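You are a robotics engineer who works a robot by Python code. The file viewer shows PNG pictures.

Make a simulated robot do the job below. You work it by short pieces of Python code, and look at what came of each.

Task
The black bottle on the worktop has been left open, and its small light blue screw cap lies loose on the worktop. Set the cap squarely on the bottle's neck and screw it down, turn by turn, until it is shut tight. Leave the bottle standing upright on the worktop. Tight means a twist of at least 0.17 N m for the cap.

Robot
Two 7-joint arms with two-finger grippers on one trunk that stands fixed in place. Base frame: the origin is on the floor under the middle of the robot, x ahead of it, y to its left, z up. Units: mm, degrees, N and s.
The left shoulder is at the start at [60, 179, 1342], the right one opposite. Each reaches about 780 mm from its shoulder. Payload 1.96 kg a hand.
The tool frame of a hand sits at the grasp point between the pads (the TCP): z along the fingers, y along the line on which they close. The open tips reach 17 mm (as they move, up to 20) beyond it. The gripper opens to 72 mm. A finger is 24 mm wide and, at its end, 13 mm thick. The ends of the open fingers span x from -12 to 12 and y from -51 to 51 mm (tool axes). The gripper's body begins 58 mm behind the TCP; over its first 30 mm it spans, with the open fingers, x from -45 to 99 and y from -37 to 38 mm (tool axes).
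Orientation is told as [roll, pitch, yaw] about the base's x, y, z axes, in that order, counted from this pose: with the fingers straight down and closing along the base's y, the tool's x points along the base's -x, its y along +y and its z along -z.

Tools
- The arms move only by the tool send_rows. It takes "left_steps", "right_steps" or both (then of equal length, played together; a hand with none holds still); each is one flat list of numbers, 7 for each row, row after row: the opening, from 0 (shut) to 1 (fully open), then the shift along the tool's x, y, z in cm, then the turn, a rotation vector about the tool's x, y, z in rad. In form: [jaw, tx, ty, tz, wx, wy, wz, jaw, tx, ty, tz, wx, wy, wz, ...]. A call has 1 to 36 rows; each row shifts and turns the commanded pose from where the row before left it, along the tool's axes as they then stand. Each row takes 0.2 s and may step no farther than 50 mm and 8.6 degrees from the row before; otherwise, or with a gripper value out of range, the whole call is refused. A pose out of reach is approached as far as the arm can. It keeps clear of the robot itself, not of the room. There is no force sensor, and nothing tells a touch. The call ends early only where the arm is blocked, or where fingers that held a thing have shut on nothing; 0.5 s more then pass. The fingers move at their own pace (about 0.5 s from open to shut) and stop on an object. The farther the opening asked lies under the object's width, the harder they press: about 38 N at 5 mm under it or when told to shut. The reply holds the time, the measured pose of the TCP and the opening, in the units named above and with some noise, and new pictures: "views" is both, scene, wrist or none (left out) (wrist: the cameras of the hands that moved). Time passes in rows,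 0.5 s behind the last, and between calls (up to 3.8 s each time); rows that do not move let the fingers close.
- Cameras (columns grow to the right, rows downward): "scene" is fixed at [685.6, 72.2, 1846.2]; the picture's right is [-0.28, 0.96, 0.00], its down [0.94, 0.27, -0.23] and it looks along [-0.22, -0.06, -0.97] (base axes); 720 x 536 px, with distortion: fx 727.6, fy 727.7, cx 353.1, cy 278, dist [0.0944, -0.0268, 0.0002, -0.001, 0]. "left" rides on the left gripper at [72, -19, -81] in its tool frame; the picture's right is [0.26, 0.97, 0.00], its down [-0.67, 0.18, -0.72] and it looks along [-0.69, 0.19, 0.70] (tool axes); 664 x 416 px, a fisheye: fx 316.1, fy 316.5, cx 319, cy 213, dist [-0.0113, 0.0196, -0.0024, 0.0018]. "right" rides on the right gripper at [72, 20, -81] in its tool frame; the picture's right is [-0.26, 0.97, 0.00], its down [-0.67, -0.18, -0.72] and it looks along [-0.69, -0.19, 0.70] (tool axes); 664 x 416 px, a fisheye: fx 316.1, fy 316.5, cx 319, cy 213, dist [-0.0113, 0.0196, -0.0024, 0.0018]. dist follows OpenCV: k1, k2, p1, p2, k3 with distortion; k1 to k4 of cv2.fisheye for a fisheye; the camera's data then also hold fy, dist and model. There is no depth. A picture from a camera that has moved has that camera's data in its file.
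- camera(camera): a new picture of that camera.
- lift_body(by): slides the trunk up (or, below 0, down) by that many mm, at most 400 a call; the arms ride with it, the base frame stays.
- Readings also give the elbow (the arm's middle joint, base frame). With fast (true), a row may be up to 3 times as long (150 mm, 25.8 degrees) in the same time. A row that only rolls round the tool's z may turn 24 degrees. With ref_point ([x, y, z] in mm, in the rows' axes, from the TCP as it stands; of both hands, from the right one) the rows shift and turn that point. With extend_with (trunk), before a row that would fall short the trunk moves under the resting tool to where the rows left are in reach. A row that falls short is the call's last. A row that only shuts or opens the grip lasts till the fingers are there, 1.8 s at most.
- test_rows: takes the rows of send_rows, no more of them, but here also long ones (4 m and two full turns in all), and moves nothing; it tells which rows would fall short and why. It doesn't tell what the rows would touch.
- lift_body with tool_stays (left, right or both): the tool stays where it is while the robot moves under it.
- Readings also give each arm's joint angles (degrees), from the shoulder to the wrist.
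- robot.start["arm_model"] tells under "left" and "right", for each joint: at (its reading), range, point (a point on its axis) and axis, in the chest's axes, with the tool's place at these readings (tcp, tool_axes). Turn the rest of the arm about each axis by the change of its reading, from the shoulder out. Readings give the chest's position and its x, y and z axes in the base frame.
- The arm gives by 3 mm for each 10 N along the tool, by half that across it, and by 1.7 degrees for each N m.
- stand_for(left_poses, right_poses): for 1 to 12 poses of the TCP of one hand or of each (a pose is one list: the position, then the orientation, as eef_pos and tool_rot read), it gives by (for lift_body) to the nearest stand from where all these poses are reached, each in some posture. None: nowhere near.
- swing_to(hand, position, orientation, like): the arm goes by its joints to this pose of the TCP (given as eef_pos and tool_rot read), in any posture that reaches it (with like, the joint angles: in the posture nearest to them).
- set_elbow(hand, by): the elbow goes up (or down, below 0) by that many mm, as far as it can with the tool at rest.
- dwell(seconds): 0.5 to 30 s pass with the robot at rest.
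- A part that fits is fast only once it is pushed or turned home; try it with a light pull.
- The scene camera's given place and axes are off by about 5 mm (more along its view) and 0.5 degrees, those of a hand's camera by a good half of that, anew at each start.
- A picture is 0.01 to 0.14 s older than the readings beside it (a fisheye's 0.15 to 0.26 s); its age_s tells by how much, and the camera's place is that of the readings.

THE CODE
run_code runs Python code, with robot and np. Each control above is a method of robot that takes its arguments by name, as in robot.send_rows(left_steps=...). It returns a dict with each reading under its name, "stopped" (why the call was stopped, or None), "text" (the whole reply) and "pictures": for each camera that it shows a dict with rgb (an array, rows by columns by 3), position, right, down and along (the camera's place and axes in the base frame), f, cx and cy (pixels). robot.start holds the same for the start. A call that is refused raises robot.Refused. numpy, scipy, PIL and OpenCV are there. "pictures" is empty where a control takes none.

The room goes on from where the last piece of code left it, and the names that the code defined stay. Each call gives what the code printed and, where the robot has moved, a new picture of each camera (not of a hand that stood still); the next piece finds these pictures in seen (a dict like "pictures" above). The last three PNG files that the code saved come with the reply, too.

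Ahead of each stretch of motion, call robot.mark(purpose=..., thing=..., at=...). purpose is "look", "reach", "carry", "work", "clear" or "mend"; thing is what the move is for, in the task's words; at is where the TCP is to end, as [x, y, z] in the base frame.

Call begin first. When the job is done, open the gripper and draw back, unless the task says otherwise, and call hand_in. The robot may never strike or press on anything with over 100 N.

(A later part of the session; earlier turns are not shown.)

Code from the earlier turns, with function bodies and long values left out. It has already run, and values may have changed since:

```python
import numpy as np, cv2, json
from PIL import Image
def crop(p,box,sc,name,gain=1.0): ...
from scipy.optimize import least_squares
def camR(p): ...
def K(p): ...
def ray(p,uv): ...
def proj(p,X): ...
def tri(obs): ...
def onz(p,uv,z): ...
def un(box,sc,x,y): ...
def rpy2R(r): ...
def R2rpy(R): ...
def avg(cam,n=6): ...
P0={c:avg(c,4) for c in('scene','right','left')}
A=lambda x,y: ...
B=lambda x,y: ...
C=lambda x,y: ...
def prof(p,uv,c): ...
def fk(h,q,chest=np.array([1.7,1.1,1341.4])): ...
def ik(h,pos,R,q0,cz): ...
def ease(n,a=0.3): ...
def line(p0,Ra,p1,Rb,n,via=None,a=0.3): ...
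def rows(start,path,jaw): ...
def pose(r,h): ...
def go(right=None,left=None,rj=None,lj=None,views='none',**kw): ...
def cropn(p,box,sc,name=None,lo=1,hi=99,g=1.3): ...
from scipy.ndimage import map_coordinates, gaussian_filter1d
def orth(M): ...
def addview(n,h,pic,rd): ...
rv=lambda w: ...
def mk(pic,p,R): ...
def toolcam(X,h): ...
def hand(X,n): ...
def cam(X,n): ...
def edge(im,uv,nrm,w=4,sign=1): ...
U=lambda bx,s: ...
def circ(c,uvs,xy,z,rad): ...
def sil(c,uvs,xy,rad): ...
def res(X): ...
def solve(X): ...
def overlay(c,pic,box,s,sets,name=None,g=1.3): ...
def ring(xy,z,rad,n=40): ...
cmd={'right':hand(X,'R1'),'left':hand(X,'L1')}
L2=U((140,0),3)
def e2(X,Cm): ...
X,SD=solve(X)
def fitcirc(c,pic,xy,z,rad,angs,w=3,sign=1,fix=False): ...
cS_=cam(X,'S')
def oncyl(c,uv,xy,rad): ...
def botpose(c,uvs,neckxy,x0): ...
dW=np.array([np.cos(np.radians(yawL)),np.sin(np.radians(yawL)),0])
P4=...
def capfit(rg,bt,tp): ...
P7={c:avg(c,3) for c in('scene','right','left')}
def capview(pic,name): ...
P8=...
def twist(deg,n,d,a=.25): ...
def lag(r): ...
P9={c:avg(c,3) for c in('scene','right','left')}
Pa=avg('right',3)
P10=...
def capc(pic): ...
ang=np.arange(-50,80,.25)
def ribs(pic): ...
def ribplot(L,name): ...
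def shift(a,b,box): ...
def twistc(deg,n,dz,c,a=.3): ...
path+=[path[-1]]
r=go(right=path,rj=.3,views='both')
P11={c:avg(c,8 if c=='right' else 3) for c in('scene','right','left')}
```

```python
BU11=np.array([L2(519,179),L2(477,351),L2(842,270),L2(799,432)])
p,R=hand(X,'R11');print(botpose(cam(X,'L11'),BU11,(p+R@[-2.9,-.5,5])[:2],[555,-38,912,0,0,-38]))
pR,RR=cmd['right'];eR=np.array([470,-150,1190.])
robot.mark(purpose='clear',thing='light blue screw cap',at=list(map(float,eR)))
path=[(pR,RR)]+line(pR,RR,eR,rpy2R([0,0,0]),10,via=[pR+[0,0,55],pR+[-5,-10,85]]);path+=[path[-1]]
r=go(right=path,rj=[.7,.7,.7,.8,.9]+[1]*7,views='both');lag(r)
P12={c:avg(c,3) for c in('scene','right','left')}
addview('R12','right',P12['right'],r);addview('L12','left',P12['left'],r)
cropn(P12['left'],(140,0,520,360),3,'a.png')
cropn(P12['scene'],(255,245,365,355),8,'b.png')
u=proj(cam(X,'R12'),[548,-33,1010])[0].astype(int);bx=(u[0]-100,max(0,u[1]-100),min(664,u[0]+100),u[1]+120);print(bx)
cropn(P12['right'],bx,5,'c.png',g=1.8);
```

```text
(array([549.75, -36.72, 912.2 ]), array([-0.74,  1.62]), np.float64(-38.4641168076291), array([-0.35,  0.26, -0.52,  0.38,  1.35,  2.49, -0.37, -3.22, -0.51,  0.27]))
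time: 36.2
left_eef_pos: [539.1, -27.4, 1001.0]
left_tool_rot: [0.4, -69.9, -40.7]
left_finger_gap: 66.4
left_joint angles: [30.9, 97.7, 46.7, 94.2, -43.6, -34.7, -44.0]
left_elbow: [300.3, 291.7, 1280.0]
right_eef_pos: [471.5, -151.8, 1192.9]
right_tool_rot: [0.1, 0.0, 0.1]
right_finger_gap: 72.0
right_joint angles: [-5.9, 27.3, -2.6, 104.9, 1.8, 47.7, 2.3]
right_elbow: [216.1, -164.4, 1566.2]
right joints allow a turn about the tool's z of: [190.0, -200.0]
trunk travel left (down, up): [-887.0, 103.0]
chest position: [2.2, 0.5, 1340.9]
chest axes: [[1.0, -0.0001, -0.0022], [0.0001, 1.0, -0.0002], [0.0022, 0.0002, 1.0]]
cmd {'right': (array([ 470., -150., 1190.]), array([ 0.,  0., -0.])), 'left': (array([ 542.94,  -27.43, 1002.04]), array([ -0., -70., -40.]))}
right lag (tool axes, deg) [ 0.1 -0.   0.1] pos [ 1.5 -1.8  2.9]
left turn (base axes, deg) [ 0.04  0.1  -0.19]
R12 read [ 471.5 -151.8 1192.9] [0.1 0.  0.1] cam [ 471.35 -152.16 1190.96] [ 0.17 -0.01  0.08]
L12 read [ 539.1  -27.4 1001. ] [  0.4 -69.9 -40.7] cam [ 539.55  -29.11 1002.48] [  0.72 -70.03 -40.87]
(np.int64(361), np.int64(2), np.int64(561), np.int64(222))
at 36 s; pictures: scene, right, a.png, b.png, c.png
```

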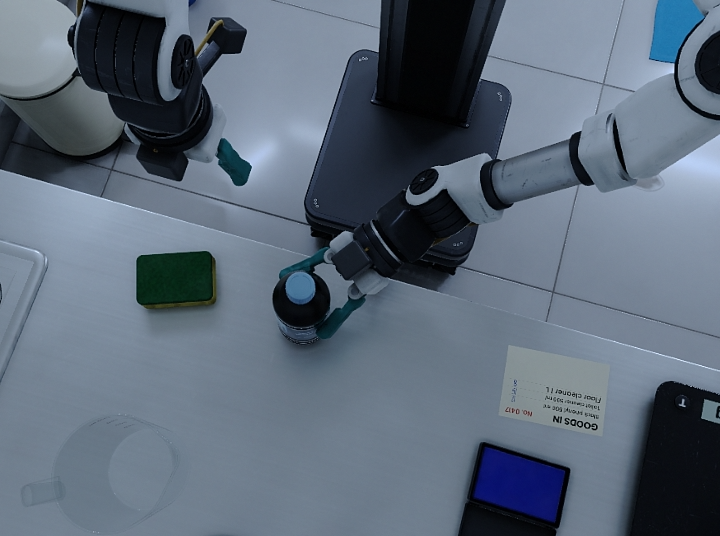

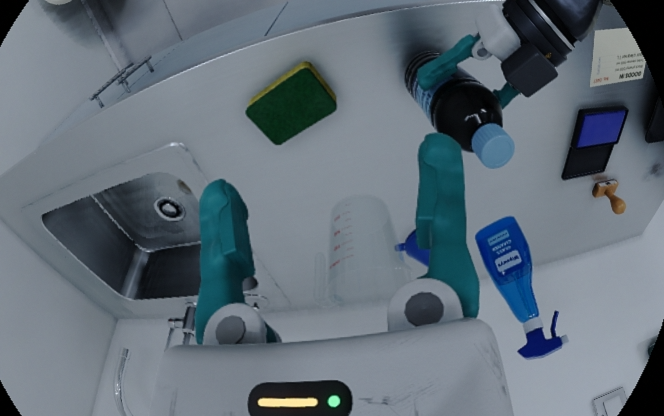

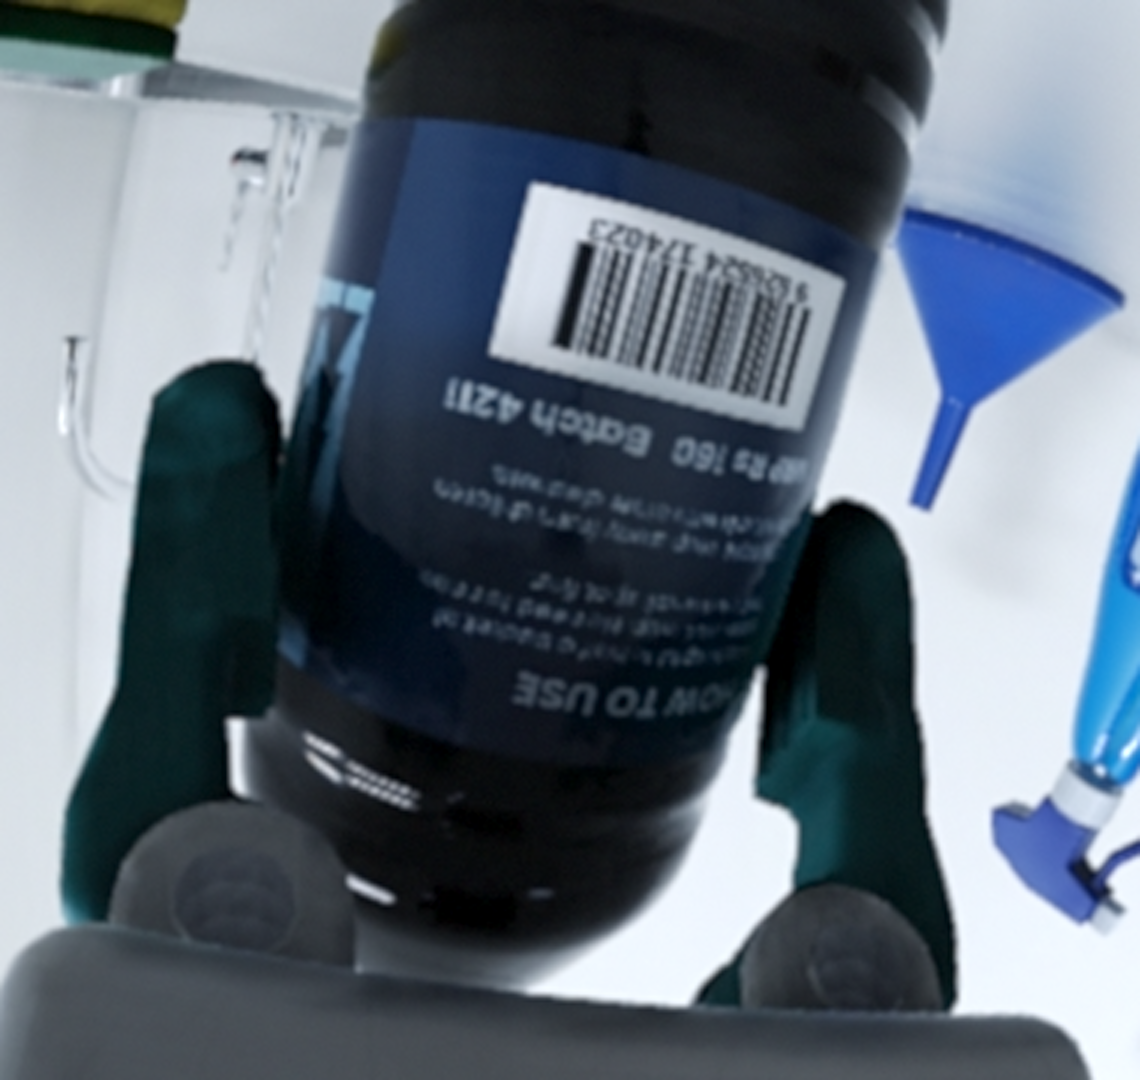

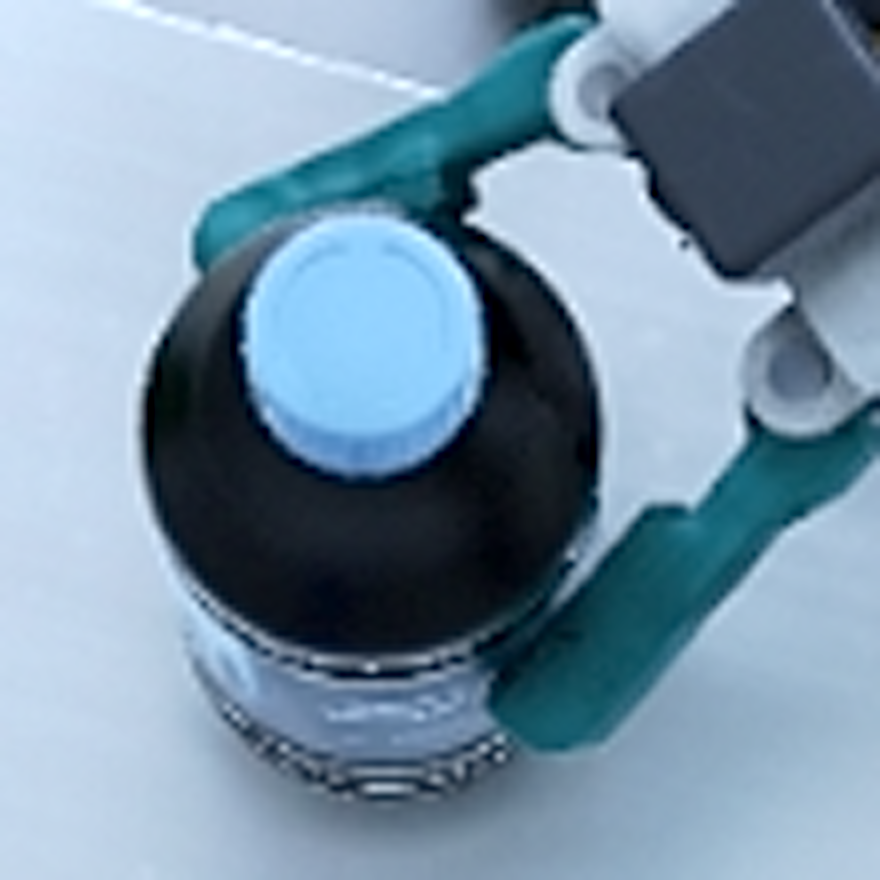

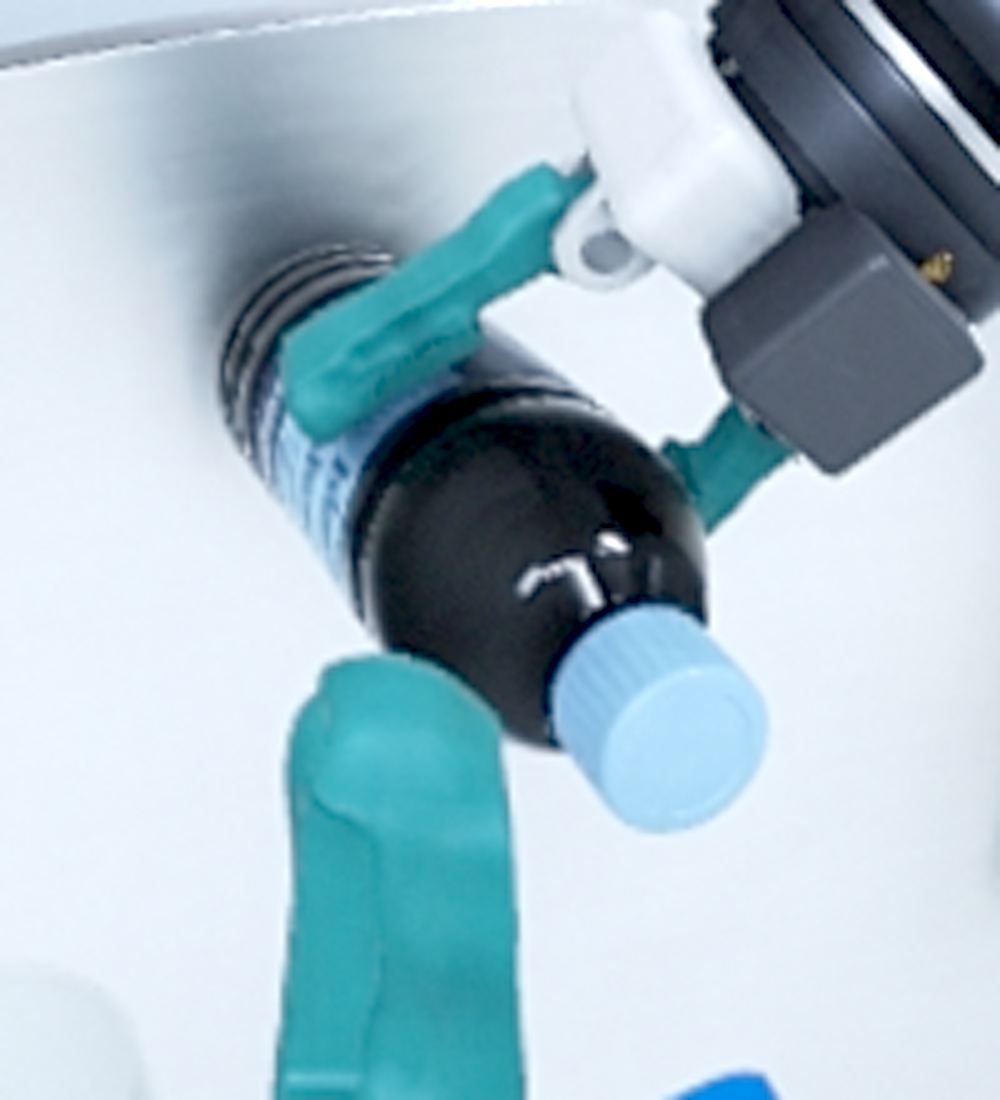

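```python
top,e_=tri([(cS_,un((255,245),8,362,323)),(cam(X,'R12'),un((361,2),5,682,748))]);print(top,e_)
Z=U((255,245),8)
s=least_squares(lambda v:circ(cS_,[Z(*q) for q in[(200,690),(240,745),(300,785),(385,803),(460,787),(505,762)]],v,916,32),[552,-40]);print('base',s.x,'lean',np.degrees((top[:2]-s.x)/176))
print(botpose(cam(X,'L12'),np.array([L2(531,181),L2(489,355),L2(845,272),L2(802,432)]),top[:2],[555,-38,912,0,0,-38]))
```

```text
[ 545.06  -33.79 1094.52] [0.4, 0.4]
base [554.18 -40.69] lean [-2.97  2.25]
(array([549.81, -39.29, 912.49]), array([-1.56,  1.87]), np.float64(-41.46380736090733), array([ 0.15, -0.31, -0.76,  0.66,  0.75,  2.34, -0.15, -2.79, -0.18,  0.46]))
at 36 s; pictures: none, as the robot has not moved
```

```python
pL,RL=cmd['left'];piv=np.array([532,-22,912.])+(pL-[539.3,-27.8,1001]);ax=np.cross([0,0,1],dW)
path=[(piv+rv(ax*3.2*s)@(pL-piv),rv(ax*3.2*s)@RL) for s in ease(4,.4)]
robot.mark(purpose='carry',thing='black bottle',at=list(map(float,path[-1][0])))
r=go(left=path,lj=.7)
pL,RL=cmd['left'];eL=pL-130*dW+[0,30,60]
robot.mark(purpose='clear',thing='black bottle',at=list(map(float,eL)))
path=[(pL,RL)]+line(pL,RL,eL,RL,10,via=[pL-55*dW+[0,0,8],pL-95*dW+[0,0,20]],a=.4);path+=[path[-1]]
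r=go(left=path,lj=1,views='both')
P13={c:avg(c,3) for c in('scene','right','left')}
addview('R13','right',P13['right'],r);addview('L13','left',P13['left'],r)
u=proj(cam(X,'L13'),[554,-40,1060])[0].astype(int)
cropn(P13['left'],(u[0]-55,u[1]-55,u[0]+55,u[1]+55),8,'a.png',g=1.6)
overlay(cS_,P13['scene'],(255,245,365,355),8,[(ring([554.2,-40.7],1093,15.6),(255,0,0)),(ring([554.2,-40.7],916,32),(255,255,0))],'b.png')
d=np.abs(P13['scene']['rgb']-P0['scene']['rgb']).mean(2);Image.fromarray(np.clip(d*5,0,255).astype(np.uint8)).save('c.png')
```

```text
time: 37.5
left_eef_pos: [543.3, -29.8, 1000.8]
left_tool_rot: [0.3, -66.9, -40.4]
left_finger_gap: 66.4
left_joint angles: [28.5, 95.5, 46.4, 93.7, -38.0, -32.7, -45.5]
left_elbow: [306.9, 285.2, 1292.8]
right_eef_pos: [471.5, -151.6, 1192.9]
right_tool_rot: [0.1, 0.0, 0.1]
right_finger_gap: 72.0
right_joint angles: [-5.9, 27.4, -2.6, 104.9, 1.8, 47.7, 2.3]
right_elbow: [216.1, -164.4, 1566.2]
left joints allow a turn about the tool's z of: [220.0, -120.0]
trunk travel left (down, up): [-887.0, 103.0]
chest position: [2.0, 0.5, 1341.0]
chest axes: [[1.0, 0.0, -0.002], [0.0, 1.0, -0.0002], [0.002, 0.0002, 1.0]]
cmd {'right': (array([ 470., -150., 1190.]), array([ 0.,  0., -0.])), 'left': (array([ 546.73,  -30.61, 1001.38]), array([ -0. , -66.8, -40. ]))}
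time: 40.6
left_eef_pos: [442.7, 84.8, 1057.9]
left_tool_rot: [0.1, -66.8, -40.3]
left_finger_gap: 72.1
left_joint angles: [56.1, 79.3, 40.1, 126.5, -50.7, -36.8, -43.5]
left_elbow: [229.6, 388.7, 1367.3]
right_eef_pos: [472.2, -151.4, 1192.7]
right_tool_rot: [0.1, 0.0, 0.1]
right_finger_gap: 72.0
right_joint angles: [-6.0, 27.7, -2.5, 104.6, 1.8, 47.7, 2.4]
right_elbow: [214.5, -163.9, 1566.6]
left joints allow a turn about the tool's z of: [230.0, -270.0]
trunk travel left (down, up): [-887.0, 103.0]
chest position: [2.2, 0.4, 1342.6]
chest axes: [[1.0, 0.0, -0.0019], [0.0, 1.0, -0.0005], [0.0019, 0.0005, 1.0]]
cmd {'right': (array([ 470., -150., 1190.]), array([ 0.,  0., -0.])), 'left': (array([ 447.14,   82.95, 1061.38]), array([ -0. , -66.8, -40. ]))}
R13 read [ 472.2 -151.4 1192.7] [0.1 0.  0.1] cam [ 471.58 -150.49 1190.9 ] [ 0.1  -0.02  0.13]
L13 read [ 442.7   84.8 1057.9] [  0.1 -66.8 -40.3] cam [ 444.1    84.47 1059.23] [  0.13 -66.88 -40.32]
at 41 s; pictures: scene, left, a.png, b.png, c.png
```

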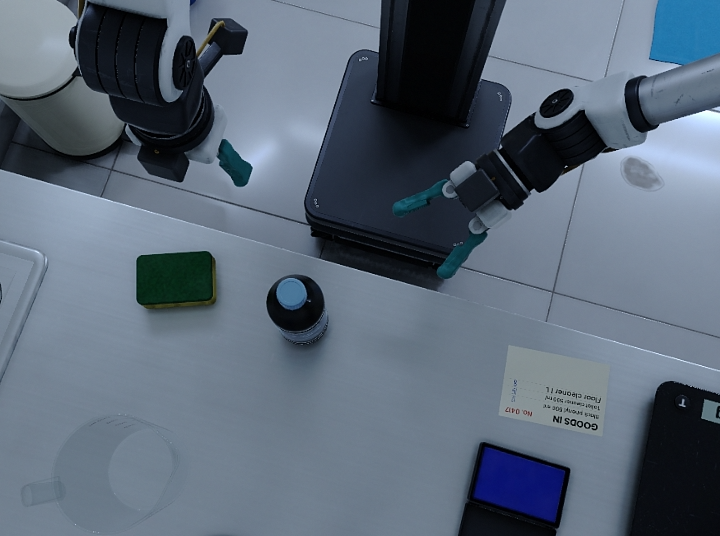

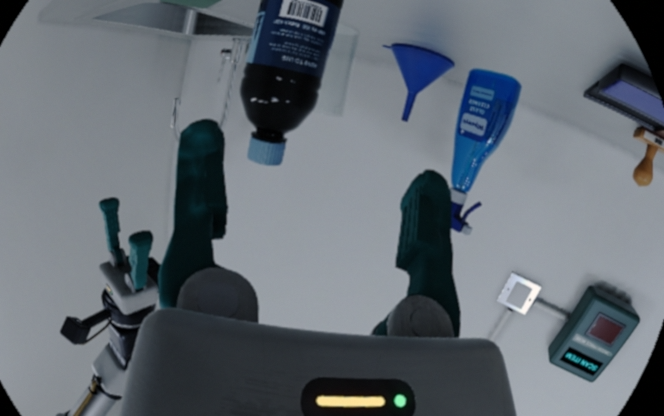

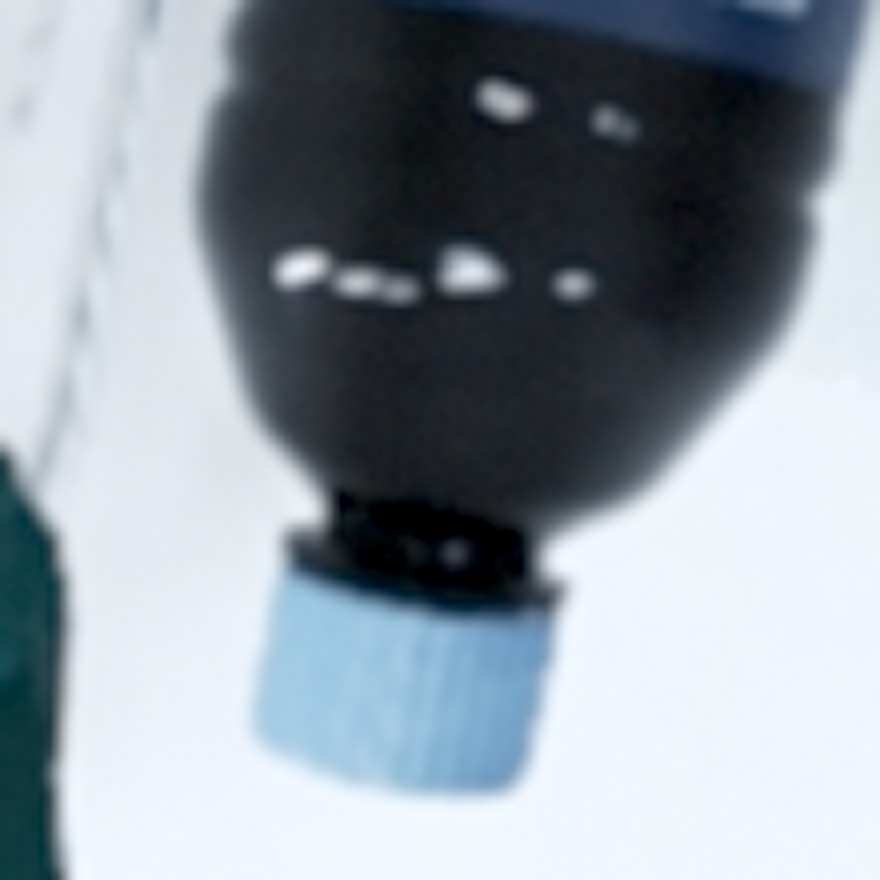

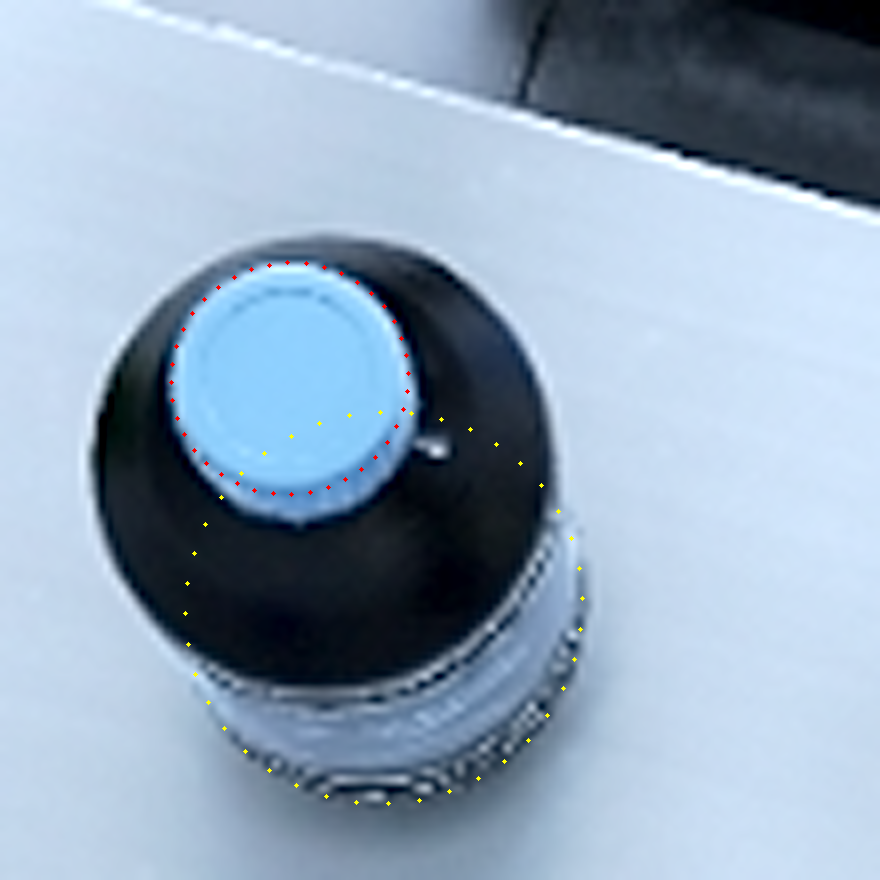

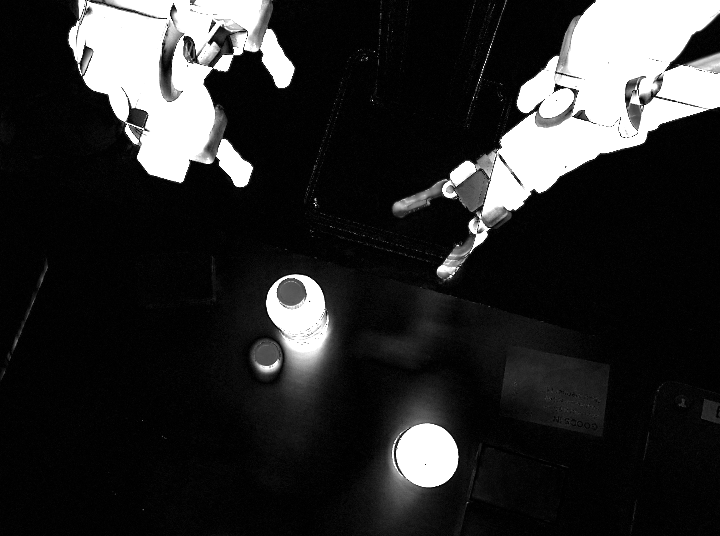

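Request:
hand_in()

```text
Handed in.
```

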